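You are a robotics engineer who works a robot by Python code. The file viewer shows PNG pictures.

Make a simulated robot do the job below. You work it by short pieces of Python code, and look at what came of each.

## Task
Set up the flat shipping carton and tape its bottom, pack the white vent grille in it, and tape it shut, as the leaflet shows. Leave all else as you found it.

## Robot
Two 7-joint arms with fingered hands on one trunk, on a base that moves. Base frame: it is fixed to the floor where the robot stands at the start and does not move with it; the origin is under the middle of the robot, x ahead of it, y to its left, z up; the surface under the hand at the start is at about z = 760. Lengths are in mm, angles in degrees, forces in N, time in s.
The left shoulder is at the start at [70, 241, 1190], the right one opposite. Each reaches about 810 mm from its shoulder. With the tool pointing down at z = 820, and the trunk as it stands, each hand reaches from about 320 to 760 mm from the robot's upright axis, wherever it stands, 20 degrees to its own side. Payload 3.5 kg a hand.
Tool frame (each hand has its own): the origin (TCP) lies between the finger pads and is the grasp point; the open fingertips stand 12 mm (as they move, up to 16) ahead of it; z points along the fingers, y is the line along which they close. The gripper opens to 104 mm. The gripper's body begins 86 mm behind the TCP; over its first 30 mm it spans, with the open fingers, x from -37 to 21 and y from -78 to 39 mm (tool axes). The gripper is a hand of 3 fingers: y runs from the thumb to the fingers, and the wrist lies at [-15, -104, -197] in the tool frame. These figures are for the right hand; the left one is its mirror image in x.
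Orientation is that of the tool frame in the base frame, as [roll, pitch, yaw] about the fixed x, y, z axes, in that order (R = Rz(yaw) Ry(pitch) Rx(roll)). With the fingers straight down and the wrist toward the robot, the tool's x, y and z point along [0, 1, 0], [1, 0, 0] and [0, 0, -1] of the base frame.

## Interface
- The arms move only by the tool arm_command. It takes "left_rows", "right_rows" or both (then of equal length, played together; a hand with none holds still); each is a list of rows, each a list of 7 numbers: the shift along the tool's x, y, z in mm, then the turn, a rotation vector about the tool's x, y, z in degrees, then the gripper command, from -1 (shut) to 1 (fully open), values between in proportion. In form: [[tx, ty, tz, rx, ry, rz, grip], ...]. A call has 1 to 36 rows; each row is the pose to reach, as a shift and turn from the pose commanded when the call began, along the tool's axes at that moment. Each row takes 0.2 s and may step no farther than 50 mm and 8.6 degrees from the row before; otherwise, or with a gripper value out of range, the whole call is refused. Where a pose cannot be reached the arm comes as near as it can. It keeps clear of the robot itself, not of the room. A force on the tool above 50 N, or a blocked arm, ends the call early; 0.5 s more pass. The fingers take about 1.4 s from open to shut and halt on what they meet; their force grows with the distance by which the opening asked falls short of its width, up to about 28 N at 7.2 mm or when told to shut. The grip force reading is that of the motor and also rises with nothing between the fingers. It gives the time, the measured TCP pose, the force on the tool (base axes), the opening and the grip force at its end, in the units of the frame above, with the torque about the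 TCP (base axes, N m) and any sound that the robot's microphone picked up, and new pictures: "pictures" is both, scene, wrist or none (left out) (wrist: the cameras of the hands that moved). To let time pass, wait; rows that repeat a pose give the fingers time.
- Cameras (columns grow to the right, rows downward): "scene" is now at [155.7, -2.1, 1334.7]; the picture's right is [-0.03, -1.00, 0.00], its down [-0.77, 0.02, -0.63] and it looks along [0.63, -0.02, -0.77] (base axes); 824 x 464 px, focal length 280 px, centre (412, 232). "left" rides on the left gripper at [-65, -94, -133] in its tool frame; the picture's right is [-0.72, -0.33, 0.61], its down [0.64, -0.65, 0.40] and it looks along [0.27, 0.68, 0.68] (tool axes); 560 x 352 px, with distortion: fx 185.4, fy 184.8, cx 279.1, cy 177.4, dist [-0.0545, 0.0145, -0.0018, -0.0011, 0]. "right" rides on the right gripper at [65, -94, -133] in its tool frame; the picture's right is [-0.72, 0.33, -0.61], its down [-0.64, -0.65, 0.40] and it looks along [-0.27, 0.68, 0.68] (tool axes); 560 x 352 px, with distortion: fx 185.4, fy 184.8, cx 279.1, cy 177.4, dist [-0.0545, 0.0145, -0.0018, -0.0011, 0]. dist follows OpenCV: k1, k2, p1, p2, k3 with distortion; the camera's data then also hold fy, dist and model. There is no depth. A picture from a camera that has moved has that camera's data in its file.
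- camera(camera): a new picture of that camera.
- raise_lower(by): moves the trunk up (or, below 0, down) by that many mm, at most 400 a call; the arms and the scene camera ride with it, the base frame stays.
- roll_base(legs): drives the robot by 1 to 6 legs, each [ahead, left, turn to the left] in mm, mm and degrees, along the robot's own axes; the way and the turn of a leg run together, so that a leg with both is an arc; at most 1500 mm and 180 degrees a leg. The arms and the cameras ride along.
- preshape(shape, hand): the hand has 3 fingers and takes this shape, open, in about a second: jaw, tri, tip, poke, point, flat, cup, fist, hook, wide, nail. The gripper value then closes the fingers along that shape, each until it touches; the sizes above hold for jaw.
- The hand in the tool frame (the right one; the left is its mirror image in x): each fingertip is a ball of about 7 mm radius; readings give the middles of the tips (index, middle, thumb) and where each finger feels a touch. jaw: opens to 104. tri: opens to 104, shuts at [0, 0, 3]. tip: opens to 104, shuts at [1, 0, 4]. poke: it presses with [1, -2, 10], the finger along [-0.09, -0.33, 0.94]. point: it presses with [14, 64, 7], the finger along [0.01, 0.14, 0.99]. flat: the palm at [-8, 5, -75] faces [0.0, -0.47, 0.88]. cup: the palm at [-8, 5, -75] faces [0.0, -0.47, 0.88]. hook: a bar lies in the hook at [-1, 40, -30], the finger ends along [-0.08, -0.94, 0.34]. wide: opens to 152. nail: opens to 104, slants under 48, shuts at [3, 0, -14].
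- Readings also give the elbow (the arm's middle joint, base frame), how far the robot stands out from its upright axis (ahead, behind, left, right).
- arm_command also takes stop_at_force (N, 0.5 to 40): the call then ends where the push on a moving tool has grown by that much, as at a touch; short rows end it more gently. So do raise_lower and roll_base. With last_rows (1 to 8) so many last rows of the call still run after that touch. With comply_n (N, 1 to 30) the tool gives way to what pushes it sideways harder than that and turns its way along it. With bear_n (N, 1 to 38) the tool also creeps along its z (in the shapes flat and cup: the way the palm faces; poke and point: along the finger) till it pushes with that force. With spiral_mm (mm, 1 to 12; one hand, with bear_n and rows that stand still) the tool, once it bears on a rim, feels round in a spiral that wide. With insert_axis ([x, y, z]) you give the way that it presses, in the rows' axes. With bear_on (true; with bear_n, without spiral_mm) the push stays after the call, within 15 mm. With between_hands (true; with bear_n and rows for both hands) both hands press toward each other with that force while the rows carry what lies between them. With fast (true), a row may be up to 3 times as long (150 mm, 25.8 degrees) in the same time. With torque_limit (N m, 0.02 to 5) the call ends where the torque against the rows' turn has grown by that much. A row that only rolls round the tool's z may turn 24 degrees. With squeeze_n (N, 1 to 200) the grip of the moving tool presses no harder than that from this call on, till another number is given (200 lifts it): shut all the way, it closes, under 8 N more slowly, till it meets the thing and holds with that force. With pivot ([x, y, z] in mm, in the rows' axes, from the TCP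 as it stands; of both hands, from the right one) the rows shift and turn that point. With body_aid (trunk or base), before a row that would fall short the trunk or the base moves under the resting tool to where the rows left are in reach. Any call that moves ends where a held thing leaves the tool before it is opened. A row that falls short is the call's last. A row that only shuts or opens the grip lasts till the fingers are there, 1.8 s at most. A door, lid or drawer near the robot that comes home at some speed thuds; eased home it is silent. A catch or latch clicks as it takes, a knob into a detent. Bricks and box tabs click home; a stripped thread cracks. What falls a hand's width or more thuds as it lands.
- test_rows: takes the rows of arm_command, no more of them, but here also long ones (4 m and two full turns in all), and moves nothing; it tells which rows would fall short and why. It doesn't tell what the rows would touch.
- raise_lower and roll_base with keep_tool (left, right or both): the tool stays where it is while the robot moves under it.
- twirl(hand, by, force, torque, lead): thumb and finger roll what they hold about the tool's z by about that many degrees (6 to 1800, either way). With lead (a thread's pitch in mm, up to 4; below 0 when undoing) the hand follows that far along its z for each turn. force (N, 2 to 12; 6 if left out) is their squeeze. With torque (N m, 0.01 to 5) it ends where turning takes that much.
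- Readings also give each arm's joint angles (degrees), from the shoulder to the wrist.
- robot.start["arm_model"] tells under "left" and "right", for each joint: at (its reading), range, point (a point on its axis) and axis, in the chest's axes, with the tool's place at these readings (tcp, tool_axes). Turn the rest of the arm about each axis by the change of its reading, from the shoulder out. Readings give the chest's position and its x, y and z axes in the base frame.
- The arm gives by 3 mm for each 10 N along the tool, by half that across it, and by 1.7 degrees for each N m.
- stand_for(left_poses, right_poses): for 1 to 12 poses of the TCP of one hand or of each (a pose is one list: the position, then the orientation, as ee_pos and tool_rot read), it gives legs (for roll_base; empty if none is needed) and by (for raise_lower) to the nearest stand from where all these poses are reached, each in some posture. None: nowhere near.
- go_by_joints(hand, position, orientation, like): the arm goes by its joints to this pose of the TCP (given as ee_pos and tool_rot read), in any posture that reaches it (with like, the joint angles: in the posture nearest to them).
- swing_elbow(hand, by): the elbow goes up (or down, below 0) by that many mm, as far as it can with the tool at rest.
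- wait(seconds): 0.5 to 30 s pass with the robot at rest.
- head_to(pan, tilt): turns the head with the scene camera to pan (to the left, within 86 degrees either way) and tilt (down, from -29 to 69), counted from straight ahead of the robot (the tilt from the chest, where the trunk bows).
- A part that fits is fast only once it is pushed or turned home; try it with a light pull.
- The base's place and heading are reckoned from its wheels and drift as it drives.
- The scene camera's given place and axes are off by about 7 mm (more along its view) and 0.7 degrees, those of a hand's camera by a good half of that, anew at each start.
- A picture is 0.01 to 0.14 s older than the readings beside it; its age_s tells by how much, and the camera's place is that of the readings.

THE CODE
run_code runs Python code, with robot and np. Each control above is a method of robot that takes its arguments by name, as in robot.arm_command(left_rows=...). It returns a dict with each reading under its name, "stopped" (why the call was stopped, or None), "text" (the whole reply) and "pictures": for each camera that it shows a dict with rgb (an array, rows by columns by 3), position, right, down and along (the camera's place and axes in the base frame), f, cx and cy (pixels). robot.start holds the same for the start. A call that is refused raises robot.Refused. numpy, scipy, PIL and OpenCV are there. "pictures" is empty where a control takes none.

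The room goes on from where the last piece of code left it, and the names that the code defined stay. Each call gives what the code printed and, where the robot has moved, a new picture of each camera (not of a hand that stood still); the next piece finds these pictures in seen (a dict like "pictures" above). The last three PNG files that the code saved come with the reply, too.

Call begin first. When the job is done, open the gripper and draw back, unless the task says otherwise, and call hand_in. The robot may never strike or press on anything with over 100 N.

Request:
begin()

```text
The code runs in /workdir/runs/start0.
time_s: 0.0
left_ee_pos: [383.6, 145.1, 910.9]
left_tool_rot: [179.9, 0.1, 90.1]
left_force: [-0.9, -0.2, 0.4]
left_wrist_torque: [0.03, -0.03, 0.01]
left_gripper_width: 103.7
left_grip_force: 0.0
left_shape: jaw
left_fingertips: [[-6.2, 58.4, 3.7], [10.9, 59.4, 3.9], [-0.3, -58.7, 1.9]]
left_joint angles: [16.5, 10.0, -26.8, 143.3, -4.9, -113.5, 26.2]
left_elbow: [138.3, 278.6, 896.3]
right_ee_pos: [420.6, -214.8, 962.4]
right_tool_rot: [-179.9, 0.0, 90.0]
right_force: [1.2, -0.2, 0.1]
right_wrist_torque: [-0.02, 0.02, 0.0]
right_gripper_width: 103.5
right_grip_force: 0.2
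right_shape: jaw
right_fingertips: [[6.3, 58.2, 3.1], [-11.3, 59.6, 3.9], [-0.2, -59.7, 2.2]]
right_joint angles: [31.3, 30.1, -18.4, 141.1, 25.3, -114.6, 38.1]
right_elbow: [200.3, -385.3, 957.4]
trunk travel left (down, up): [-286.0, 468.0]
robot x, y, heading: [-2.2, 0.2, 0.1]
stands out: [497.0, 240.0, 348.0, 454.0]
chest position: [50.6, -0.3, 1191.8]
chest axes: [[0.9904, 0.0, -0.1385], [0.0, 1.0, 0.0], [0.1385, 0.0, 0.9904]]
head pan, tilt: [-1.5, 50.8]
at 0 s; pictures: scene, right, left
```

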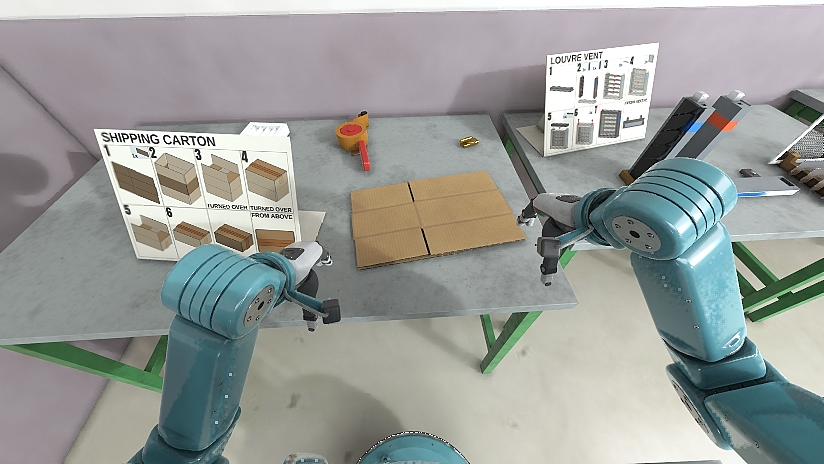

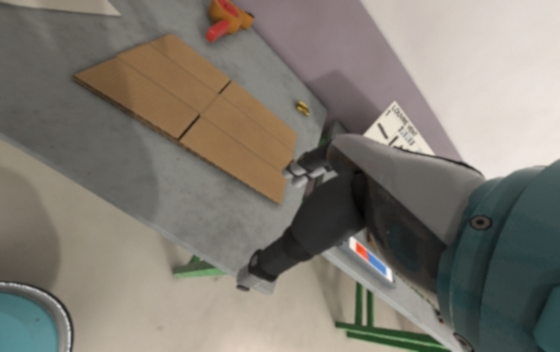

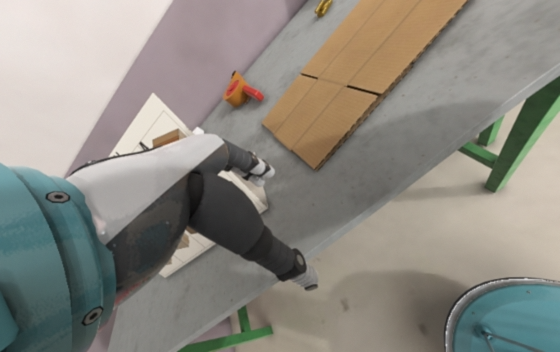

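```python
from PIL import Image
import cv2, time
print(robot.start.keys())
print(robot.start['arm_model'])
p=robot.start['pictures']['scene']
print({k:v for k,v in p.items() if k!='rgb'})
def crop(p,box,name,s=4):
    rgb=p['rgb'] if isinstance(p,dict) else p
    im=Image.fromarray(np.asarray(rgb,dtype=np.uint8)).crop(box)
    im=im.resize((int(im.width*s),int(im.height*s)),Image.LANCZOS); im.save(name)
crop(p,(85,110,335,270),'a.png',5)
crop(p,(320,100,560,280),'b.png',5)
```

```text
dict_keys(['stopped', 'text', 'time_s', 'left_ee_pos', 'left_tool_rot', 'left_force', 'left_wrist_torque', 'left_gripper_width', 'left_grip_force', 'left_shape', 'left_fingertips', 'left_joint angles', 'left_elbow', 'right_ee_pos', 'right_tool_rot', 'right_force', 'right_wrist_torque', 'right_gripper_width', 'right_grip_force', 'right_shape', 'right_fingertips', 'right_joint angles', 'right_elbow', 'trunk travel left (down, up)', 'robot x, y, heading', 'stands out', 'chest position', 'chest axes', 'head pan, tilt', 'pictures', 'arm_model'])
{'left': {'at': [16.49, 10.04, -26.76, 143.34, -4.89, -113.54, 26.18], 'range': [[-66.0, 170.0], [-23.0, 147.0], [-147.0, 147.0], [2.0, 144.0], [-164.0, 164.0], [-115.0, 115.0], [-172.0, 172.0]], 'point': [[20.0, 173.5, 0.0], [20.0, 240.5, 0.0], [45.3, 256.3, -85.4], [129.6, 280.4, -279.6], [181.3, 237.1, -214.8], [238.2, 160.5, -51.2], [277.0, 160.5, -90.2]], 'axis': [[0.0, -1.0, 0.0], [0.9589, 0.0, 0.2839], [-0.2795, -0.1744, 0.9442], [-0.3876, -0.8792, -0.2771], [-0.3002, 0.4046, -0.8638], [-0.3119, -0.8974, -0.312], [-0.7065, -0.0004, 0.7077]], 'slides': [False, False, False, False, False, False, False], 'tcp': [368.9, 145.5, -232.1], 'tool_axes': [[-0.0004, 1.0, 0.0003], [0.9904, 0.0003, 0.1384], [0.1384, 0.0003, -0.9904]]}, 'right': {'at': [31.32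, 30.08, -18.39, 141.08, 25.26, -114.65, 38.14], 'range': [[-66.0, 170.0], [-23.0, 147.0], [-147.0, 147.0], [2.0, 144.0], [-164.0, 164.0], [-115.0, 115.0], [-172.0, 172.0]], 'point': [[20.0, -173.5, 0.0], [20.0, -240.5, 0.0], [60.7, -285.9, -66.9], [181.3, -383.8, -212.7], [228.2, -336.8, -146.7], [268.1, -230.5, 4.8], [307.0, -230.5, -34.1]], 'axis': [[0.0, -1.0, 0.0], [-0.8543, 0.0, -0.5198], [0.4498, -0.5012, -0.7392], [0.0223, -0.8211, 0.5703], [0.211, 0.5614, 0.8002], [0.4372, -0.7864, 0.4365], [0.7066, 0.0001, -0.7076]], 'slides': [False, False, False, False, False, False, False], 'tcp': [398.9, -215.4, -176.1], 'tool_axes': [[-0.0002, 1.0, -0.0001], [0.9904, 0.0002, 0.1385], [0.1385, 0.0, -0.9904]]}}
{'position': array([ 155.7,   -2.1, 1334.7]), 'right': array([-0.026 , -0.9997,  0.    ]), 'down': array([-0.7744,  0.0201, -0.6323]), 'along': array([ 0.6321, -0.0164, -0.7747]), 'f': 280.1, 'cx': 412.0, 'cy': 232.0, 'age_s': 0.097}
at 0 s; pictures: a.png, b.png
```

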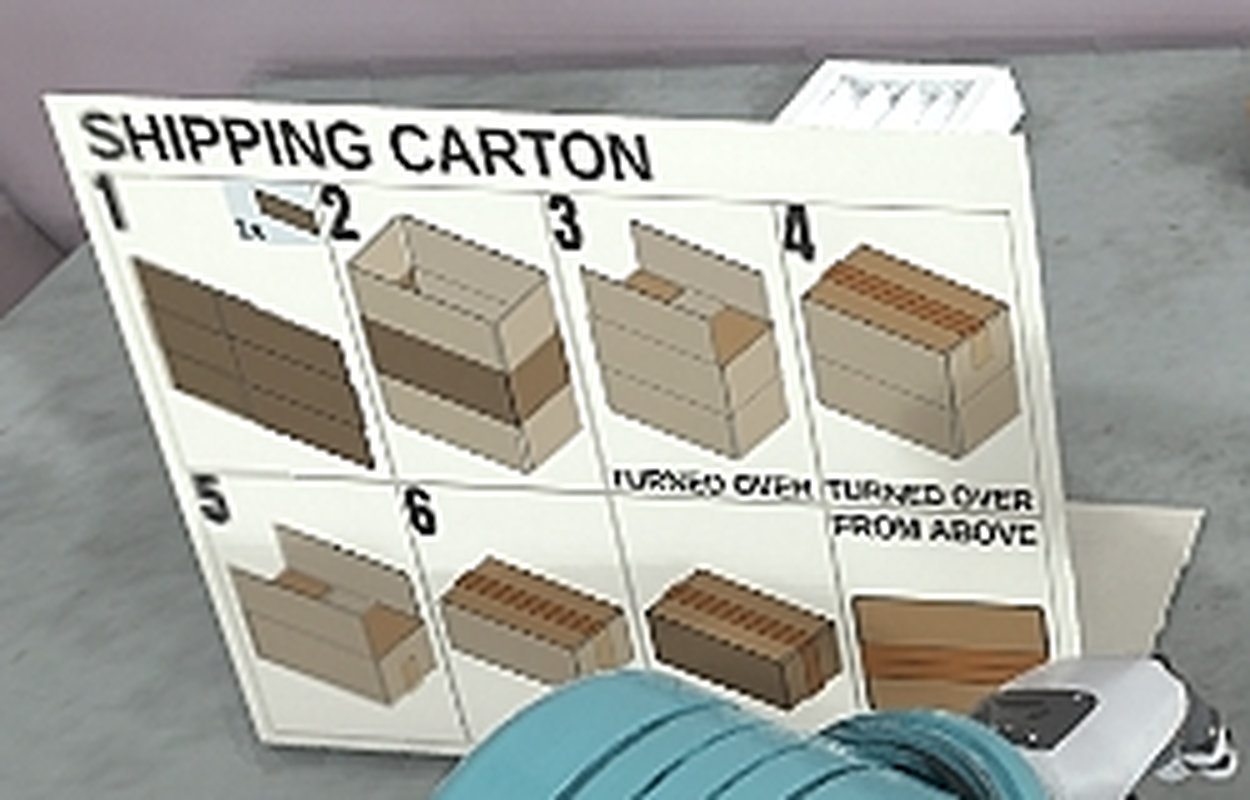

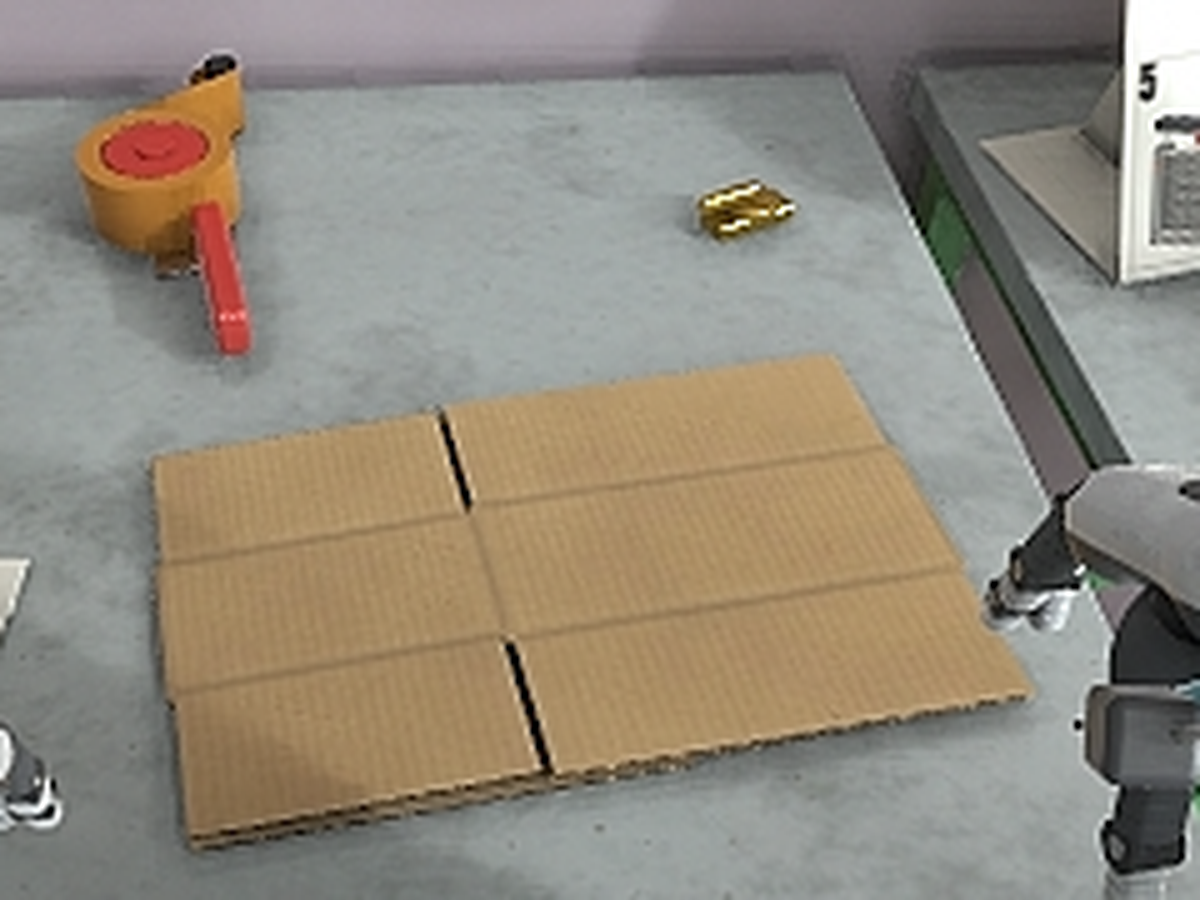

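```python
from scipy.spatial.transform import Rotation as Rot, Slerp
S={'r':robot.start}
def upd(r):
    S['r']=r
    return r
def ray(p,u,v):
    if 'dist' in p:
        K=np.array([[p['f'],0,p['cx']],[0,p.get('fy',p['f']),p['cy']],[0,0,1]],float)
        xy=cv2.undistortPointsIter(np.array([[[u,v]]],float),K,np.array(p['dist'],float),None,None,(3,50,1e-9))[0,0]
    else:
        xy=[(u-p['cx'])/p['f'],(v-p['cy'])/p['f']]
    d=np.array(p['along'])+xy[0]*np.array(p['right'])+xy[1]*np.array(p['down'])
    return np.array(p['position'],float),d/np.linalg.norm(d)
def onz(p,u,v,z):
    o,d=ray(p,u,v); return o+d*(z-o[2])/d[2]
def proj(p,P):
    P=np.atleast_2d(np.array(P,float))-p['position']
    c=np.stack([P@p['right'],P@p['down'],P@p['along']],1)
    x=c[:,0]/c[:,2];y=c[:,1]/c[:,2]
    if 'dist' in p:
        k1,k2,p1,p2,k3=p['dist'];r2=x*x+y*y
        g=1+k1*r2+k2*r2*r2+k3*r2**3
        x,y=x*g+2*p1*x*y+p2*(r2+2*x*x), y*g+p1*(r2+2*y*y)+2*p2*x*y
    return np.stack([p['cx']+p['f']*x,p['cy']+p.get('fy',p['f'])*y],1)
def tri(*obs):
    A=np.zeros((3,3));b=np.zeros(3);rs=[]
    for p,u,v in obs:
        o,d=ray(p,u,v);M=np.eye(3)-np.outer(d,d);A+=M;b+=M@o;rs.append((o,M))
    X=np.linalg.solve(A,b)
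    return X.round(1),[round(float(np.linalg.norm(M@(X-o))),1) for o,M in rs]
np.set_printoptions(precision=2,suppress=True)
p0=robot.start['pictures']['scene']
for n,(u,v) in dict(fl=(153,458),fr=(835,355),nr=(1032,692),nl=(190,838),slotf=(440,410),slotf2=(468,512),slotn2=(510,642),slotn=(548,772),gun=(155,150),handle=(232,330),gold=(745,210)).items():
    print(n,onz(p0,320+u/5,100+v/5,768))
for u,v in [(578,304),(489,114),(0,341),(330,322)]: print(onz(p0,u,v,760))
print({k:v for k,v in robot.start['pictures']['right'].items() if k!='rgb'})
print([m for m in dir(robot) if not m.startswith('_')])
```

```text
fl [777.12 163.59 768.  ]
fr [ 861.89 -258.72  768.  ]
nr [ 589.29 -306.76  768.  ]
nl [512.72 116.46 768.  ]
slotf [815.63  -6.99 768.  ]
slotf2 [727.13 -21.5  768.  ]
slotn2 [629.66 -40.8  768.  ]
slotn [546.11 -55.39 768.  ]
gun [1113.06  199.82  768.  ]
handle [897.28 126.16 768.  ]
gold [1023.93 -226.48  768.  ]
[ 411.79 -372.28  760.  ]
[1231.09 -340.92  760.  ]
[363.45 820.96 760.  ]
[385.43 164.06 760.  ]
{'position': array([ 326.5, -150.1, 1095.1]), 'right': array([ 0.33, -0.72,  0.61]), 'down': array([-0.65, -0.64, -0.4 ]), 'along': array([ 0.68, -0.27, -0.68]), 'f': 185.4, 'cx': 279.1, 'cy': 177.4, 'fy': 184.8, 'dist': array([-0.05,  0.01, -0.  , -0.  ,  0.  ]), 'model': 'radial', 'age_s': 0.073}
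['Refused', 'start']
at 0 s; pictures: none, as the robot has not moved
```

```python
G={'left':1.0,'right':1.0}
def Rof(rpy): return Rot.from_euler('xyz',rpy,degrees=True).as_matrix()
def rpy(R): return [float(a) for a in Rot.from_matrix(R).as_euler('xyz',degrees=True)]
def pose(h):
    r=S['r']; return np.array(r[h+'_ee_pos'],float),Rof(r[h+'_tool_rot'])
def Rzy(z,y):
    z=np.array(z,float);z/=np.linalg.norm(z);y=np.array(y,float);y-=z*(y@z);y/=np.linalg.norm(y)
    return np.stack([np.cross(y,z),y,z],1)
def RV(ax,deg):
    ax=np.array(ax,float);return Rot.from_rotvec(ax/np.linalg.norm(ax)*np.radians(deg)).as_matrix()
def st(r=None,hs=('left','right')):
    r=r or S['r']
    if r.get('stopped'): print('STOPPED:',r['stopped'])
    for h in hs:
        print(h[0].upper(),r[h+'_ee_pos'],r[h+'_tool_rot'],'F',r[h+'_force'],'T',r[h+'_wrist_torque'],'w',r[h+'_gripper_width'],'gf',r[h+'_grip_force'],'q',r[h+'_joint angles'])
    known=set(robot.start.keys())
    for k in r:
        if k not in known: print('  ',k,':',r[k])
def save(p,name,s=1):
    im=Image.fromarray(np.asarray(p['rgb'],dtype=np.uint8))
    if s!=1: im=im.resize((int(im.width*s),int(im.height*s)),Image.LANCZOS)
    im.save(name)
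r=upd(robot.head_to(pan=35,tilt=40)); pa=r['pictures']['scene']; save(pa,'a.png',1.5)
r=upd(robot.head_to(pan=-55,tilt=40)); pb=r['pictures']['scene']; save(pb,'b.png',1.5)
r=upd(robot.head_to(pan=0,tilt=45)); 
print(r['text'])
```

```text
time_s: 5.1
left_ee_pos: [383.6, 145.1, 910.9]
left_tool_rot: [179.9, 0.1, 90.1]
left_force: [-0.1, 0.4, 0.0]
left_wrist_torque: [-0.03, -0.01, 0.0]
left_gripper_width: 103.7
left_grip_force: 0.0
left_shape: jaw
left_fingertips: [[-6.2, 58.4, 3.7], [10.9, 59.4, 3.9], [-0.3, -58.7, 1.9]]
left_joint angles: [16.5, 10.0, -26.8, 143.3, -4.9, -113.5, 26.2]
left_elbow: [138.3, 278.6, 896.3]
right_ee_pos: [420.6, -214.8, 962.5]
right_tool_rot: [-179.9, 0.0, 90.0]
right_force: [0.9, 0.2, -0.1]
right_wrist_torque: [0.0, -0.03, 0.0]
right_gripper_width: 103.5
right_grip_force: 0.0
right_shape: jaw
right_fingertips: [[6.3, 58.2, 3.1], [-11.3, 59.6, 3.9], [-0.2, -59.7, 2.2]]
right_joint angles: [31.3, 30.1, -18.4, 141.1, 25.3, -114.6, 38.1]
right_elbow: [200.3, -385.3, 957.4]
trunk travel left (down, up): [-286.0, 468.0]
robot x, y, heading: [-2.2, 0.2, 0.1]
stands out: [497.0, 240.0, 348.0, 454.0]
chest position: [50.6, -0.3, 1191.8]
chest axes: [[0.9904, 0.0, -0.1385], [0.0, 1.0, 0.0], [0.1385, 0.0, 0.9904]]
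head pan, tilt: [-0.1, 45.1]
at 5 s; pictures: scene, a.png, b.png
```

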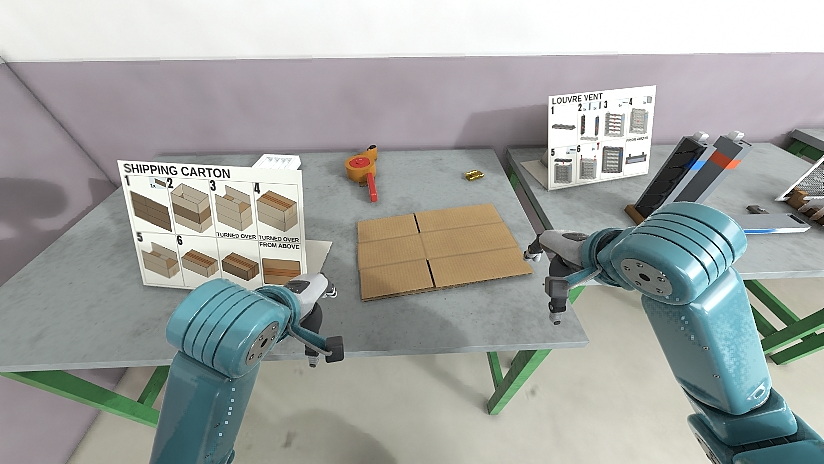

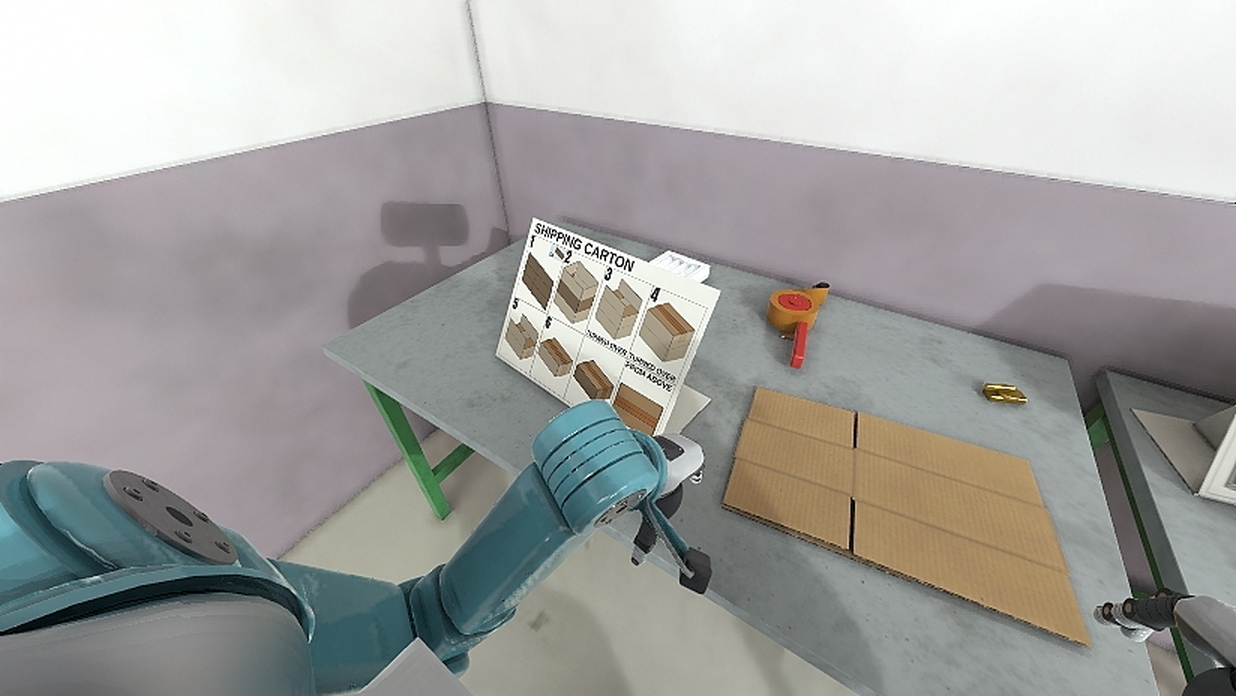

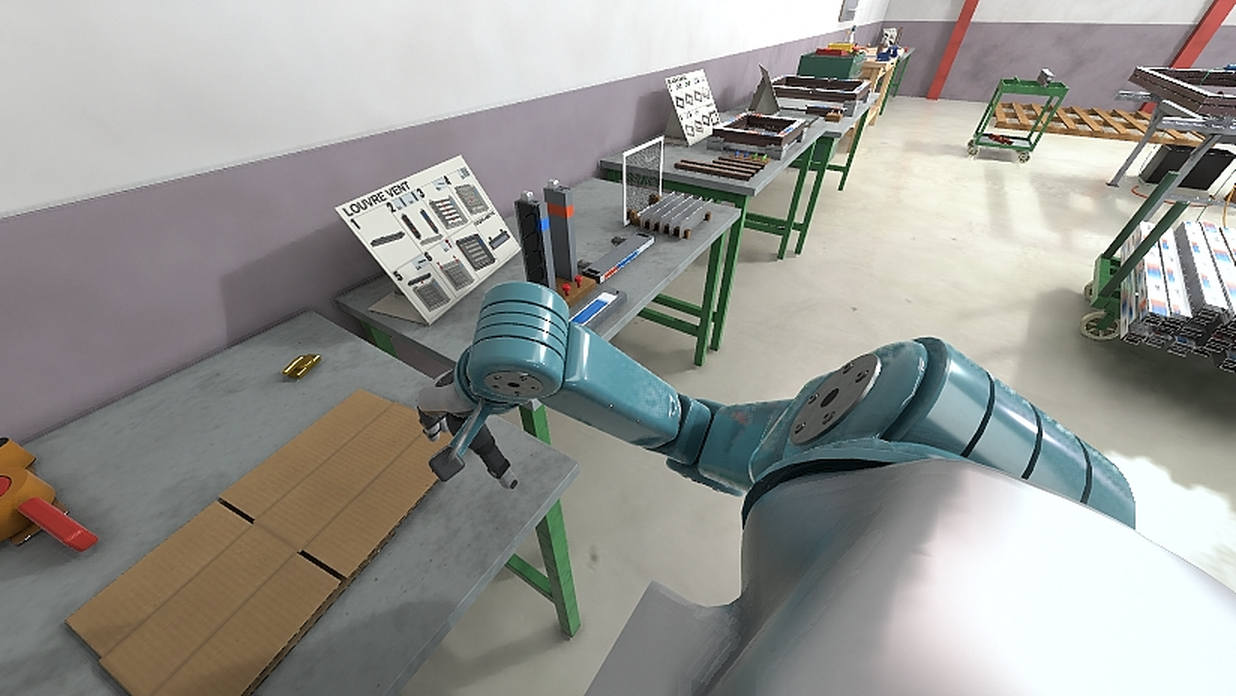

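```python
def interp(p0,R0,p1,R1,n):
    rv=Rot.from_matrix(R0.T@R1).as_rotvec()
    return [(p0+(p1-p0)*k/n, R0@Rot.from_rotvec(rv*k/n).as_matrix()) for k in range(1,n+1)]
def nsteps(p0,R0,p1,R1,step,astep):
    return max(1,int(np.ceil(np.linalg.norm(p1-p0)/step)),int(np.ceil(np.degrees(Rot.from_matrix(R0.T@R1).magnitude())/astep)))
def torows(h,poses,grip=None,base=None):
    p0,R0=base if base is not None else pose(h)
    rows=[]
    for i,(p,R) in enumerate(poses):
        g=G[h] if grip is None else (grip[i] if hasattr(grip,'__len__') else grip)
        rows.append([float(a) for a in R0.T@(np.array(p)-p0)]+[float(a) for a in np.degrees(Rot.from_matrix(R0.T@R).as_rotvec())]+[float(g)])
    return rows
def play(L=None,R=None,gl=None,gr=None,quiet=False,**kw):
    n=len(L if L is not None else R); kw.setdefault('pictures','none')
    i=0
    while i<n:
        a={}
        if L is not None: a['left_rows']=torows('left',L[i:i+36],gl[i:i+36] if hasattr(gl,'__len__') else gl)
        if R is not None: a['right_rows']=torows('right',R[i:i+36],gr[i:i+36] if hasattr(gr,'__len__') else gr)
        r=upd(robot.arm_command(**a,**kw))
        if L is not None: G['left']=a['left_rows'][-1][6]
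        if R is not None: G['right']=a['right_rows'][-1][6]
        i+=36
        if r['stopped']: break
    if not quiet or r['stopped']: st(r,[h for h,x in (('left',L),('right',R)) if x is not None])
    return r
def mv(h,p=None,R=None,d=None,g=None,step=30,astep=7,hold=0,**kw):
    p0,R0=pose(h)
    p1=p0.copy() if p is None else np.array(p,float)
    if d is not None: p1=p1+np.array(d,float)
    R1=R0 if R is None else R
    ps=interp(p0,R0,p1,R1,nsteps(p0,R0,p1,R1,step,astep)); ps+=[ps[-1]]*hold
    return play(L=ps,gl=g,**kw) if h=='left' else play(R=ps,gr=g,**kw)
def mv2(pl=None,Rl=None,pr=None,Rr=None,dl=None,dr=None,gl=None,gr=None,step=30,astep=7,hold=0,**kw):
    a0,A0=pose('left');b0,B0=pose('right')
    a1=(a0 if pl is None else np.array(pl,float))+(0 if dl is None else np.array(dl,float))
    b1=(b0 if pr is None else np.array(pr,float))+(0 if dr is None else np.array(dr,float))
    A1=A0 if Rl is None else Rl;B1=B0 if Rr is None else Rr
    n=max(nsteps(a0,A0,a1,A1,step,astep),nsteps(b0,B0,b1,B1,step,astep))
    L=interp(a0,A0,a1,A1,n);R=interp(b0,B0,b1,B1,n)
    return play(L=L+[L[-1]]*hold,R=R+[R[-1]]*hold,gl=gl,gr=gr,**kw)
def grip(h,g,**kw):
    return upd_g(h,g,**kw)
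def upd_g(h,g,n=2,quiet=False,**kw):
    kw.setdefault('pictures','none')
    r=upd(robot.arm_command(**{h+'_rows':[[0,0,0,0,0,0,float(g)]]*n},**kw));G[h]=float(g)
    if not quiet: st(r,[h])
    return r
def cam(c):
    r=robot.camera(camera=c); return r['pictures'][c]
def test(h,poses):
    r=robot.test_rows(**{h+'_rows':torows(h,poses)}); return r['text']
RD=Rzy([0,0,-1],[1,0,0])
r=upd(robot.raise_lower(by=200)); st()
print(r['chest position'],r['chest axes'],r['trunk travel left (down, up)'])
r=upd(robot.head_to(pan=20,tilt=45))
```

```text
L [383.3, 145.7, 1111.5] [-180.0, 0.1, 90.1] F [-0.7, -0.1, -0.7] T [-0.03, 0.02, 0.0] w 103.7 gf 0.1 q [12.9, 4.0, -21.2, 135.5, -6.0, -110.1, 18.8]
R [419.8, -215.8, 1161.5] [-179.8, 0.0, 90.0] F [0.2, -0.4, 0.1] T [0.0, -0.03, 0.0] w 103.5 gf 0.1 q [29.1, 27.7, -19.1, 132.1, 24.1, -111.1, 34.3]
[10.5, 0.7, 1390.8] [[0.9996, 0.0, -0.0273], [0.0, 1.0, 0.0], [0.0273, 0.0, 0.9996]] [-486.0, 268.0]
at 9 s; pictures: scene, right, left
```

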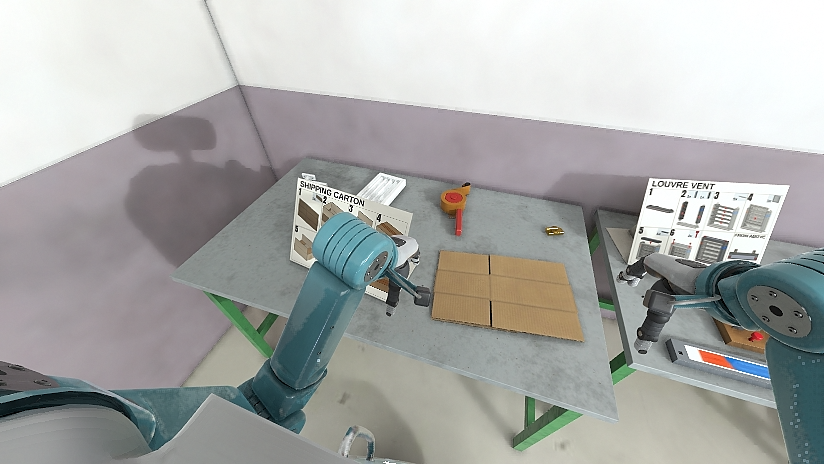

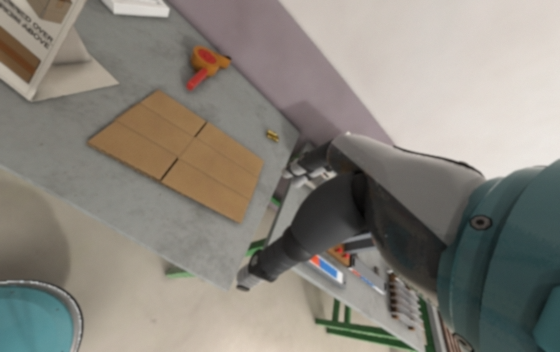

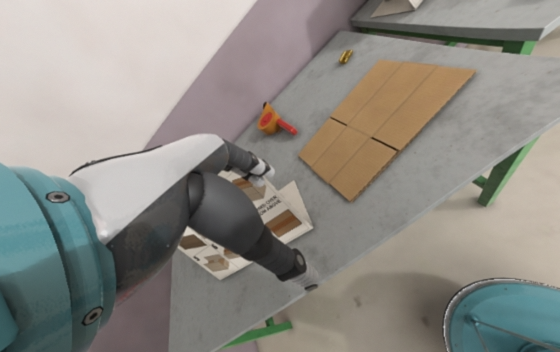

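```python
mv2(pl=[380,330,1160],pr=[380,-330,1160])
r=upd(robot.roll_base(legs=[[0,300,0]])); print(r['robot x, y, heading'],r['stopped'])
r=upd(robot.head_to(pan=5,tilt=45)); p1=r['pictures']['scene']; save(p1,'a.png',1.8)
```

```text
L [381.8, 327.9, 1158.8] [179.9, 0.1, 90.1] F [0.0, 0.2, 0.6] T [0.01, 0.02, 0.0] w 103.7 gf 0.1 q [10.8, 36.2, 9.6, 136.3, 37.9, -105.0, 20.2]
R [382.2, -331.8, 1160.9] [-179.9, -0.1, 90.1] F [-0.1, 0.3, -0.5] T [-0.01, 0.0, -0.02] w 103.5 gf 0.0 q [8.8, 48.7, 5.2, 136.1, 44.4, -96.4, 30.1]
   left joints allow a turn about the tool's z of : [220.0, -30.0]
   right joints allow a turn about the tool's z of : [30.0, -220.0]
[-1.8, 296.4, -0.2] None
at 15 s; pictures: scene, right, left, a.png
```

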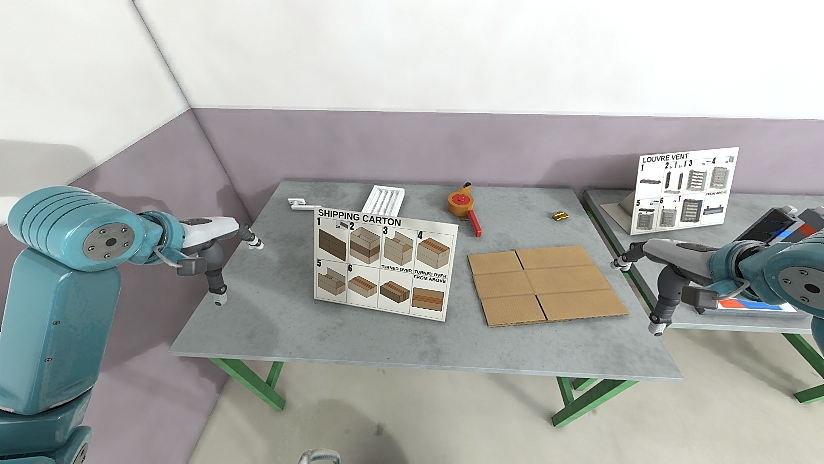

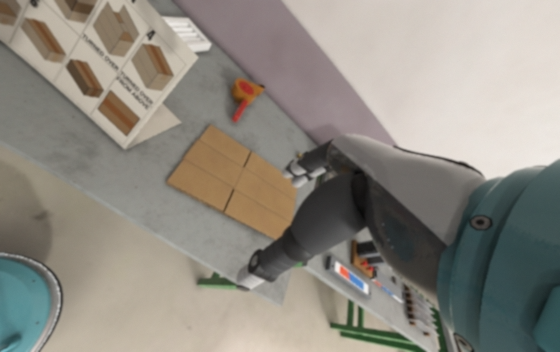

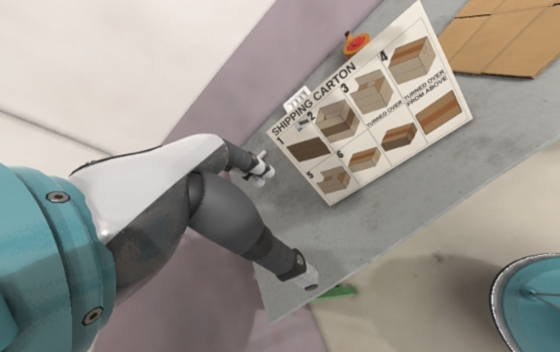

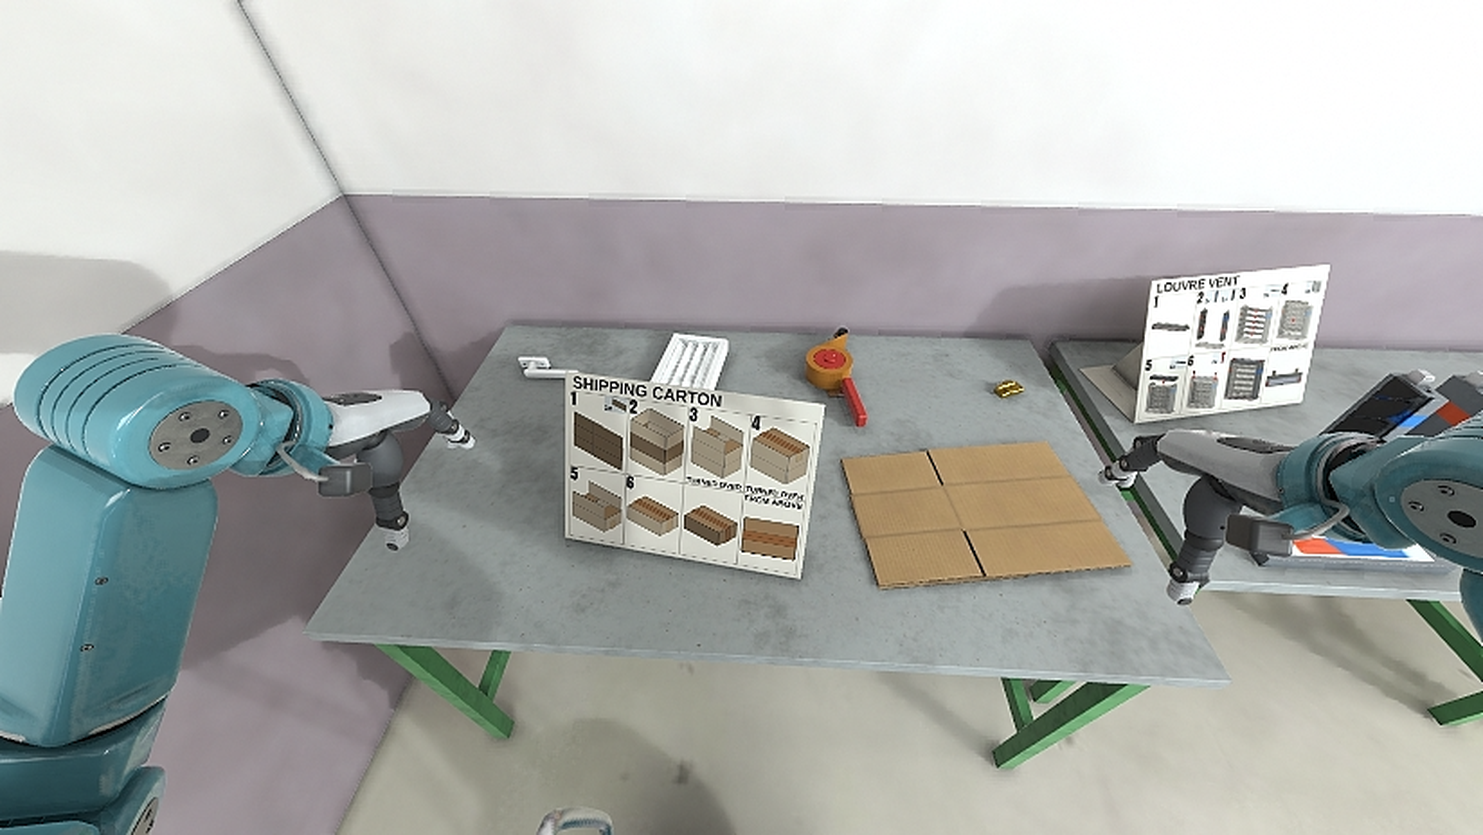

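```python
for n,(u,v) in dict(bl=(314,298),br=(445,321),tFL=(170,350),tFR=(683,378),tBL=(281,180),tBR=(574,189)).items(): print(n,onz(p1,u,v,760))
mv2(dl=[0,0,100],dr=[0,0,100],quiet=True)
r=upd(robot.raise_lower(by=-360)); st(); print(r['chest position'],r['stands out'])
r=upd(robot.head_to(pan=15,tilt=25)); p2=r['pictures']['scene']; print(p2['position'])
```

```text
bl [562.16 657.89 760.  ]
br [519.94 239.56 760.  ]
tFL [ 365.4  1002.01  760.  ]
tFR [ 415.01 -378.28  760.  ]
tBL [1185.96 1036.35  760.  ]
tBR [1236.36 -356.83  760.  ]
L [411.9, 623.3, 847.6] [-170.6, 0.0, 90.1] F [0.2, -0.5, -0.4] T [-0.01, 0.01, -0.01] w 103.7 gf 0.0 q [27.1, 66.8, 9.6, 143.1, 68.7, -101.6, 45.3]
R [413.6, -36.0, 849.8] [-170.7, 0.0, 90.1] F [0.8, 0.3, -0.7] T [0.0, 0.02, -0.03] w 103.5 gf 0.1 q [21.9, 75.0, 11.6, 142.7, 71.8, -93.3, 47.6]
   the left hand was carried 33.0 mm aside : 
   the right hand was carried 32.0 mm aside : 
[108.0, 293.4, 1033.6] [495.0, 240.0, 596.0, 607.0]
[ 246.2  320.9 1212.3]
at 22 s; pictures: scene, right, left
```

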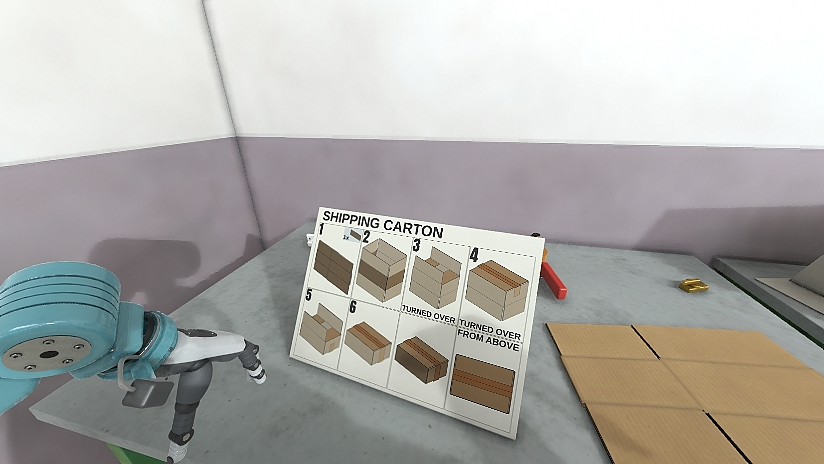

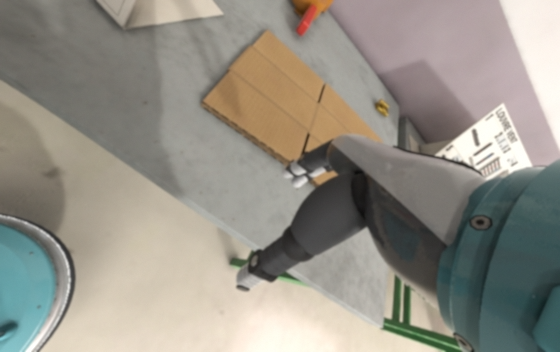

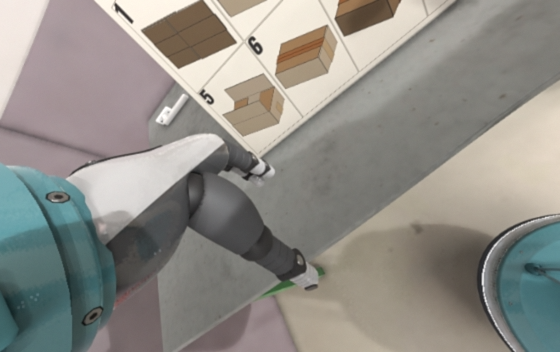

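```python
p2=seen['scene']
src=np.float32([[319,207],[545,238],[516,439],[290,357]]);dst=np.float32([[0,0],[1400,0],[1400,960],[0,960]])
H=cv2.getPerspectiveTransform(src,dst)
Image.fromarray(cv2.warpPerspective(np.asarray(p2['rgb'],np.uint8),H,(1400,960),flags=cv2.INTER_CUBIC)).save('a.png')
print(tri((p1,314,207),(p2,319,207)),tri((p1,459,225),(p2,545,238)),tri((p1,445,321),(p2,516,439)),tri((p1,314,298),(p2,290,357)))
```

```text
(array([ 705.8,  638.9, 1021.5]), [1.8, 1.8]) (array([ 658.9,  226.4, 1028.1]), [1.1, 1.1]) (array([502.8, 242.7, 793.9]), [0.7, 0.7]) (array([571.4, 663.6, 746.6]), [1.4, 1.4])
at 22 s; pictures: a.png
```

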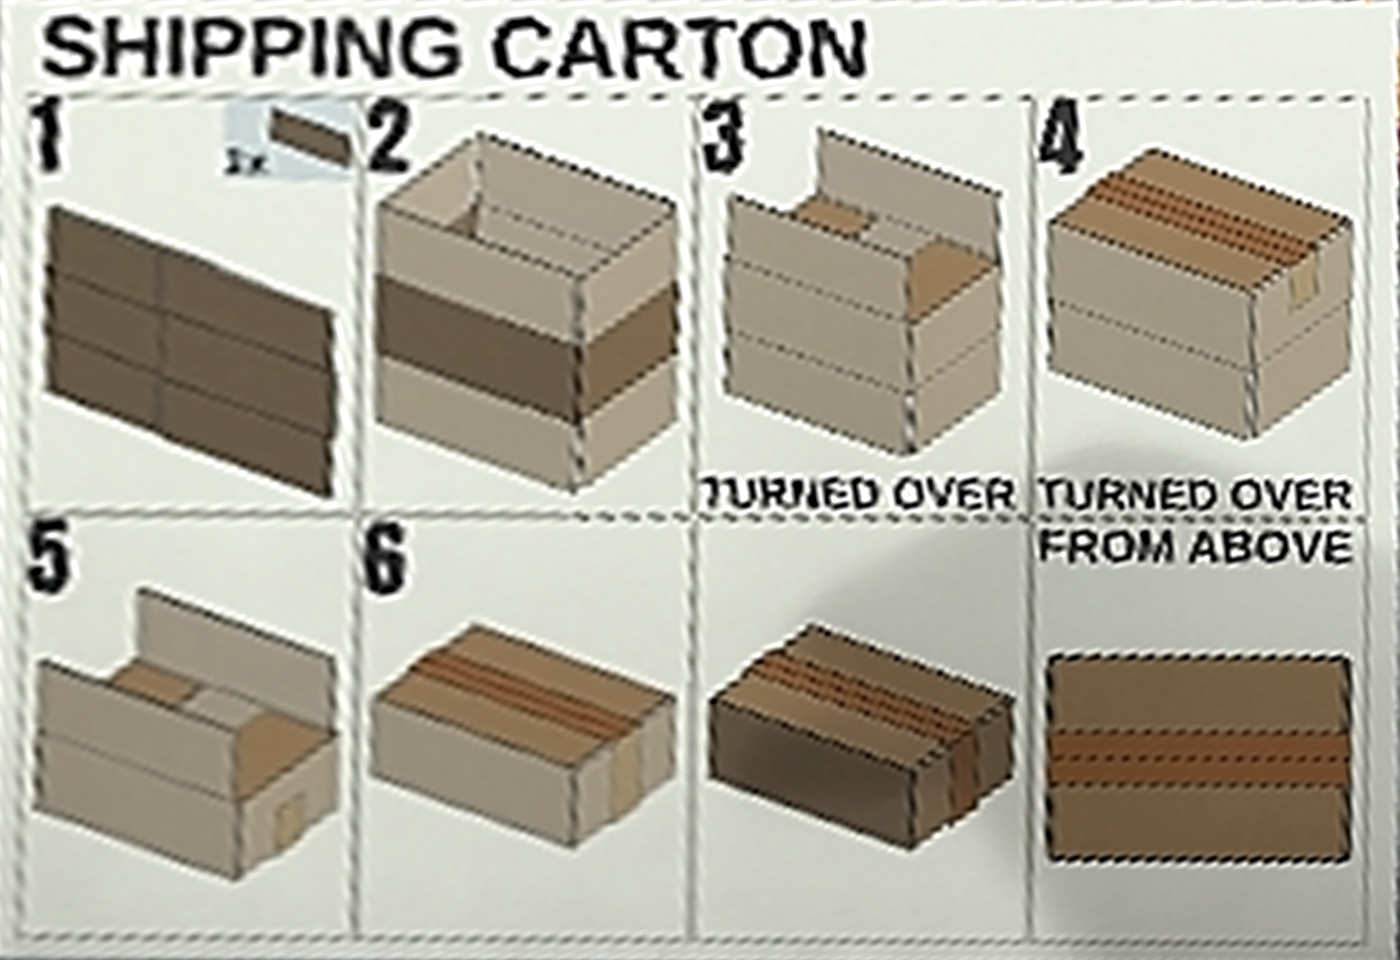

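```python
r=upd(robot.raise_lower(by=260)); st(); print(r['chest position'],r['stands out'])
r=upd(robot.roll_base(legs=[[0,-260,0]])); print(r['robot x, y, heading'],r['stopped'])
r=upd(robot.head_to(pan=0,tilt=68)); save(r['pictures']['scene'],'a.png',1.5)
r=upd(robot.head_to(pan=0,tilt=45)); 
```

```text
L [411.7, 624.4, 1105.9] [-170.5, 0.0, 90.0] F [0.4, 0.4, 0.4] T [-0.02, 0.01, 0.02] w 103.7 gf 0.1 q [41.6, 63.5, -20.4, 125.7, 63.5, -98.0, 40.9]
R [413.4, -35.0, 1108.3] [-170.6, 0.0, 90.1] F [-0.1, -0.1, -0.9] T [0.02, -0.01, 0.0] w 103.5 gf 0.1 q [43.3, 65.5, -22.8, 125.5, 65.0, -96.2, 41.6]
[25.1, 294.1, 1288.9] [495.0, 240.0, 583.0, 587.0]
[-2.9, 33.0, -0.6] None
at 31 s; pictures: scene, right, left, a.png
```

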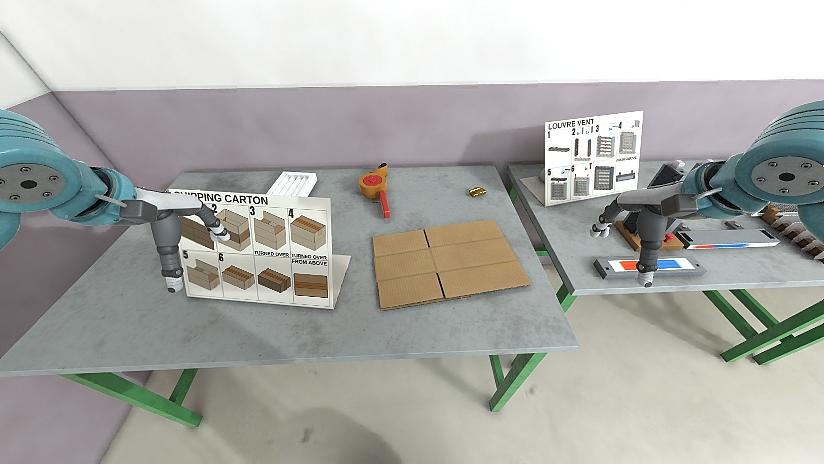

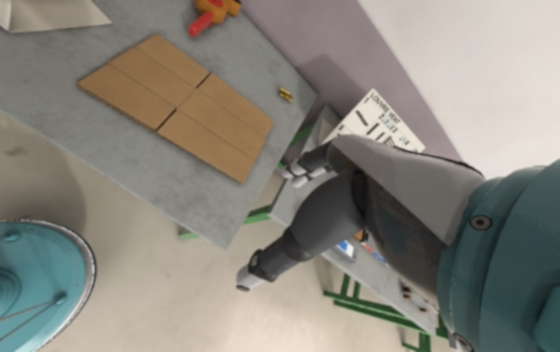

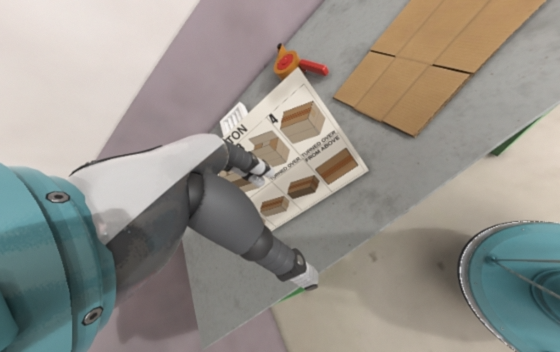

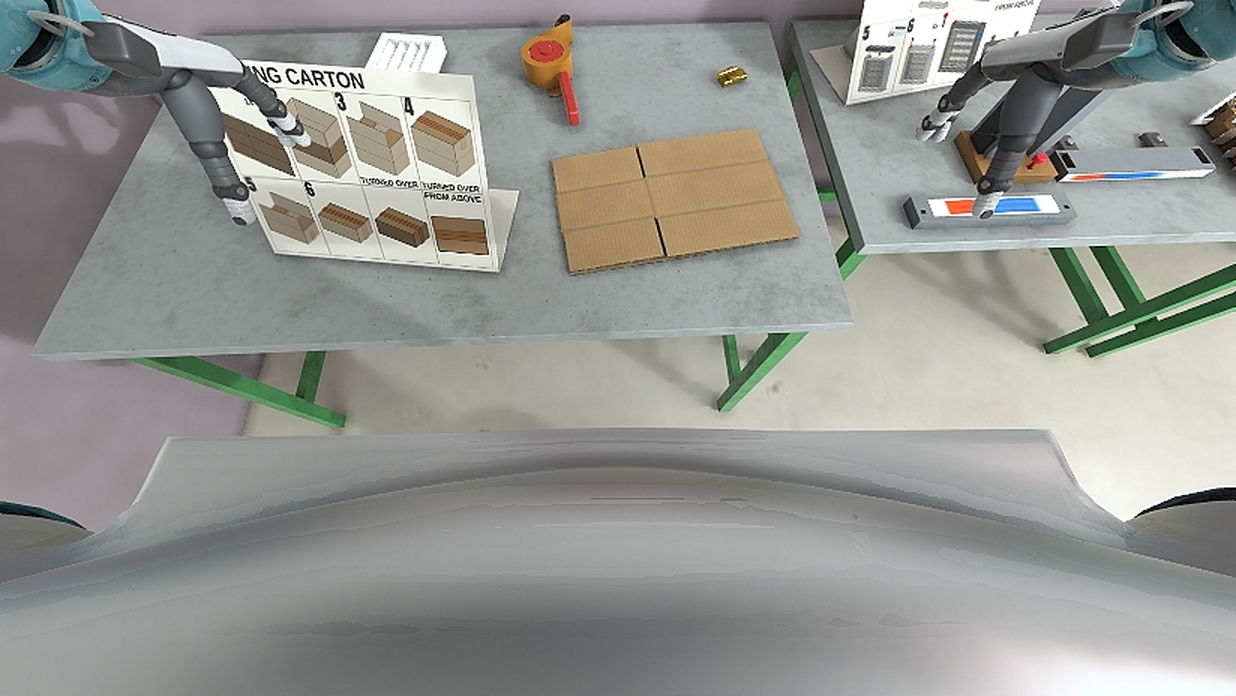

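```python
Rt=RV([0,0,1],140)@RD
print(test('right',[(np.array([380,-250,1000.]),RV([0,0,1],70)@RD),(np.array([380,-250,1000.]),Rt)]))
mv('right',[380,-250,1000],RV([0,0,1],70)@RD)
mv('right',[380,-250,1000],Rt)
```

```text
every row is in reach
right fingertips at the last pose, as now bent (base frame): [[332.0, -216.0, 998.0], [343.0, -203.0, 997.0], [426.0, -287.0, 999.0]]
R [379.7, -249.5, 1000.9] [179.9, 0.1, 159.9] F [-0.7, 0.2, -0.4] T [-0.04, 0.0, 0.03] w 103.5 gf 0.0 q [23.5, 65.1, -22.8, 115.0, 91.4, -69.2, -40.6]
   right joints allow a turn about the tool's z of : [110.0, -160.0]
R [381.2, -250.4, 998.2] [179.7, 0.1, -129.7] F [0.0, -0.9, 0.5] T [0.01, -0.01, 0.0] w 103.5 gf 0.0 q [57.3, 49.8, -53.0, 89.7, 103.7, -107.1, -102.0]
   right joints allow a turn about the tool's z of : [240.0, -90.0]
at 37 s; pictures: scene, right
```

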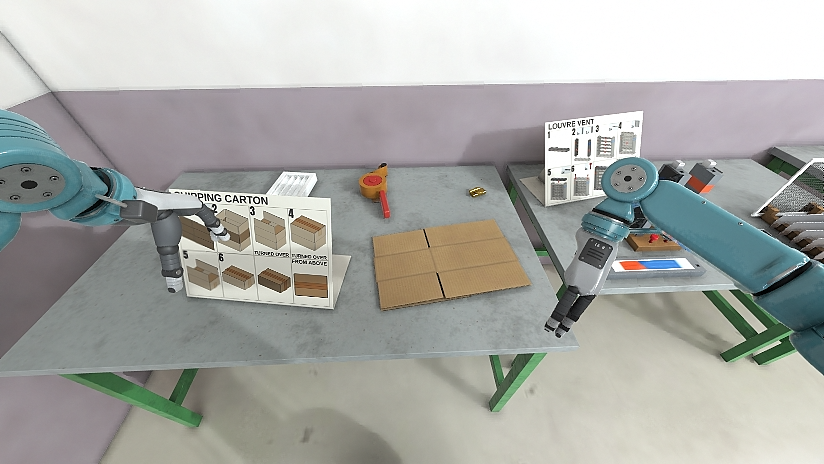

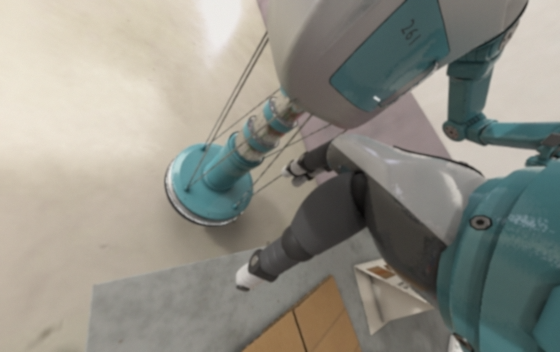

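```python
mv('right',[380,-250,1050],RV([0,0,1],70)@RD,quiet=True)
mv('right',[420,-200,1080],RD,quiet=True)
mv('left',[370,330,1130],RD,quiet=True)
r=upd(robot.roll_base(legs=[[190,0,0]],stop_at_force=10)); print(r['robot x, y, heading'],r['stopped']); st()
p3=r['pictures']['scene']; crop(p3,(320,130,460,260),'a.png',7)
```

```text
[179.8, 31.0, -1.0] None
L [558.1, 326.8, 1130.1] [180.0, 0.2, 89.7] F [-0.4, -0.2, 0.5] T [-0.05, 0.03, 0.02] w 103.7 gf 0.2 q [33.8, 70.3, -12.2, 143.7, 62.6, -94.6, 53.9]
R [602.1, -203.9, 1080.0] [179.9, -0.4, 90.0] F [-0.6, 0.4, -0.4] T [0.02, 0.04, -0.02] w 103.5 gf 0.0 q [56.1, 58.4, -49.4, 135.4, 47.4, -91.6, 62.1]
at 47 s; pictures: scene, right, left, a.png
```

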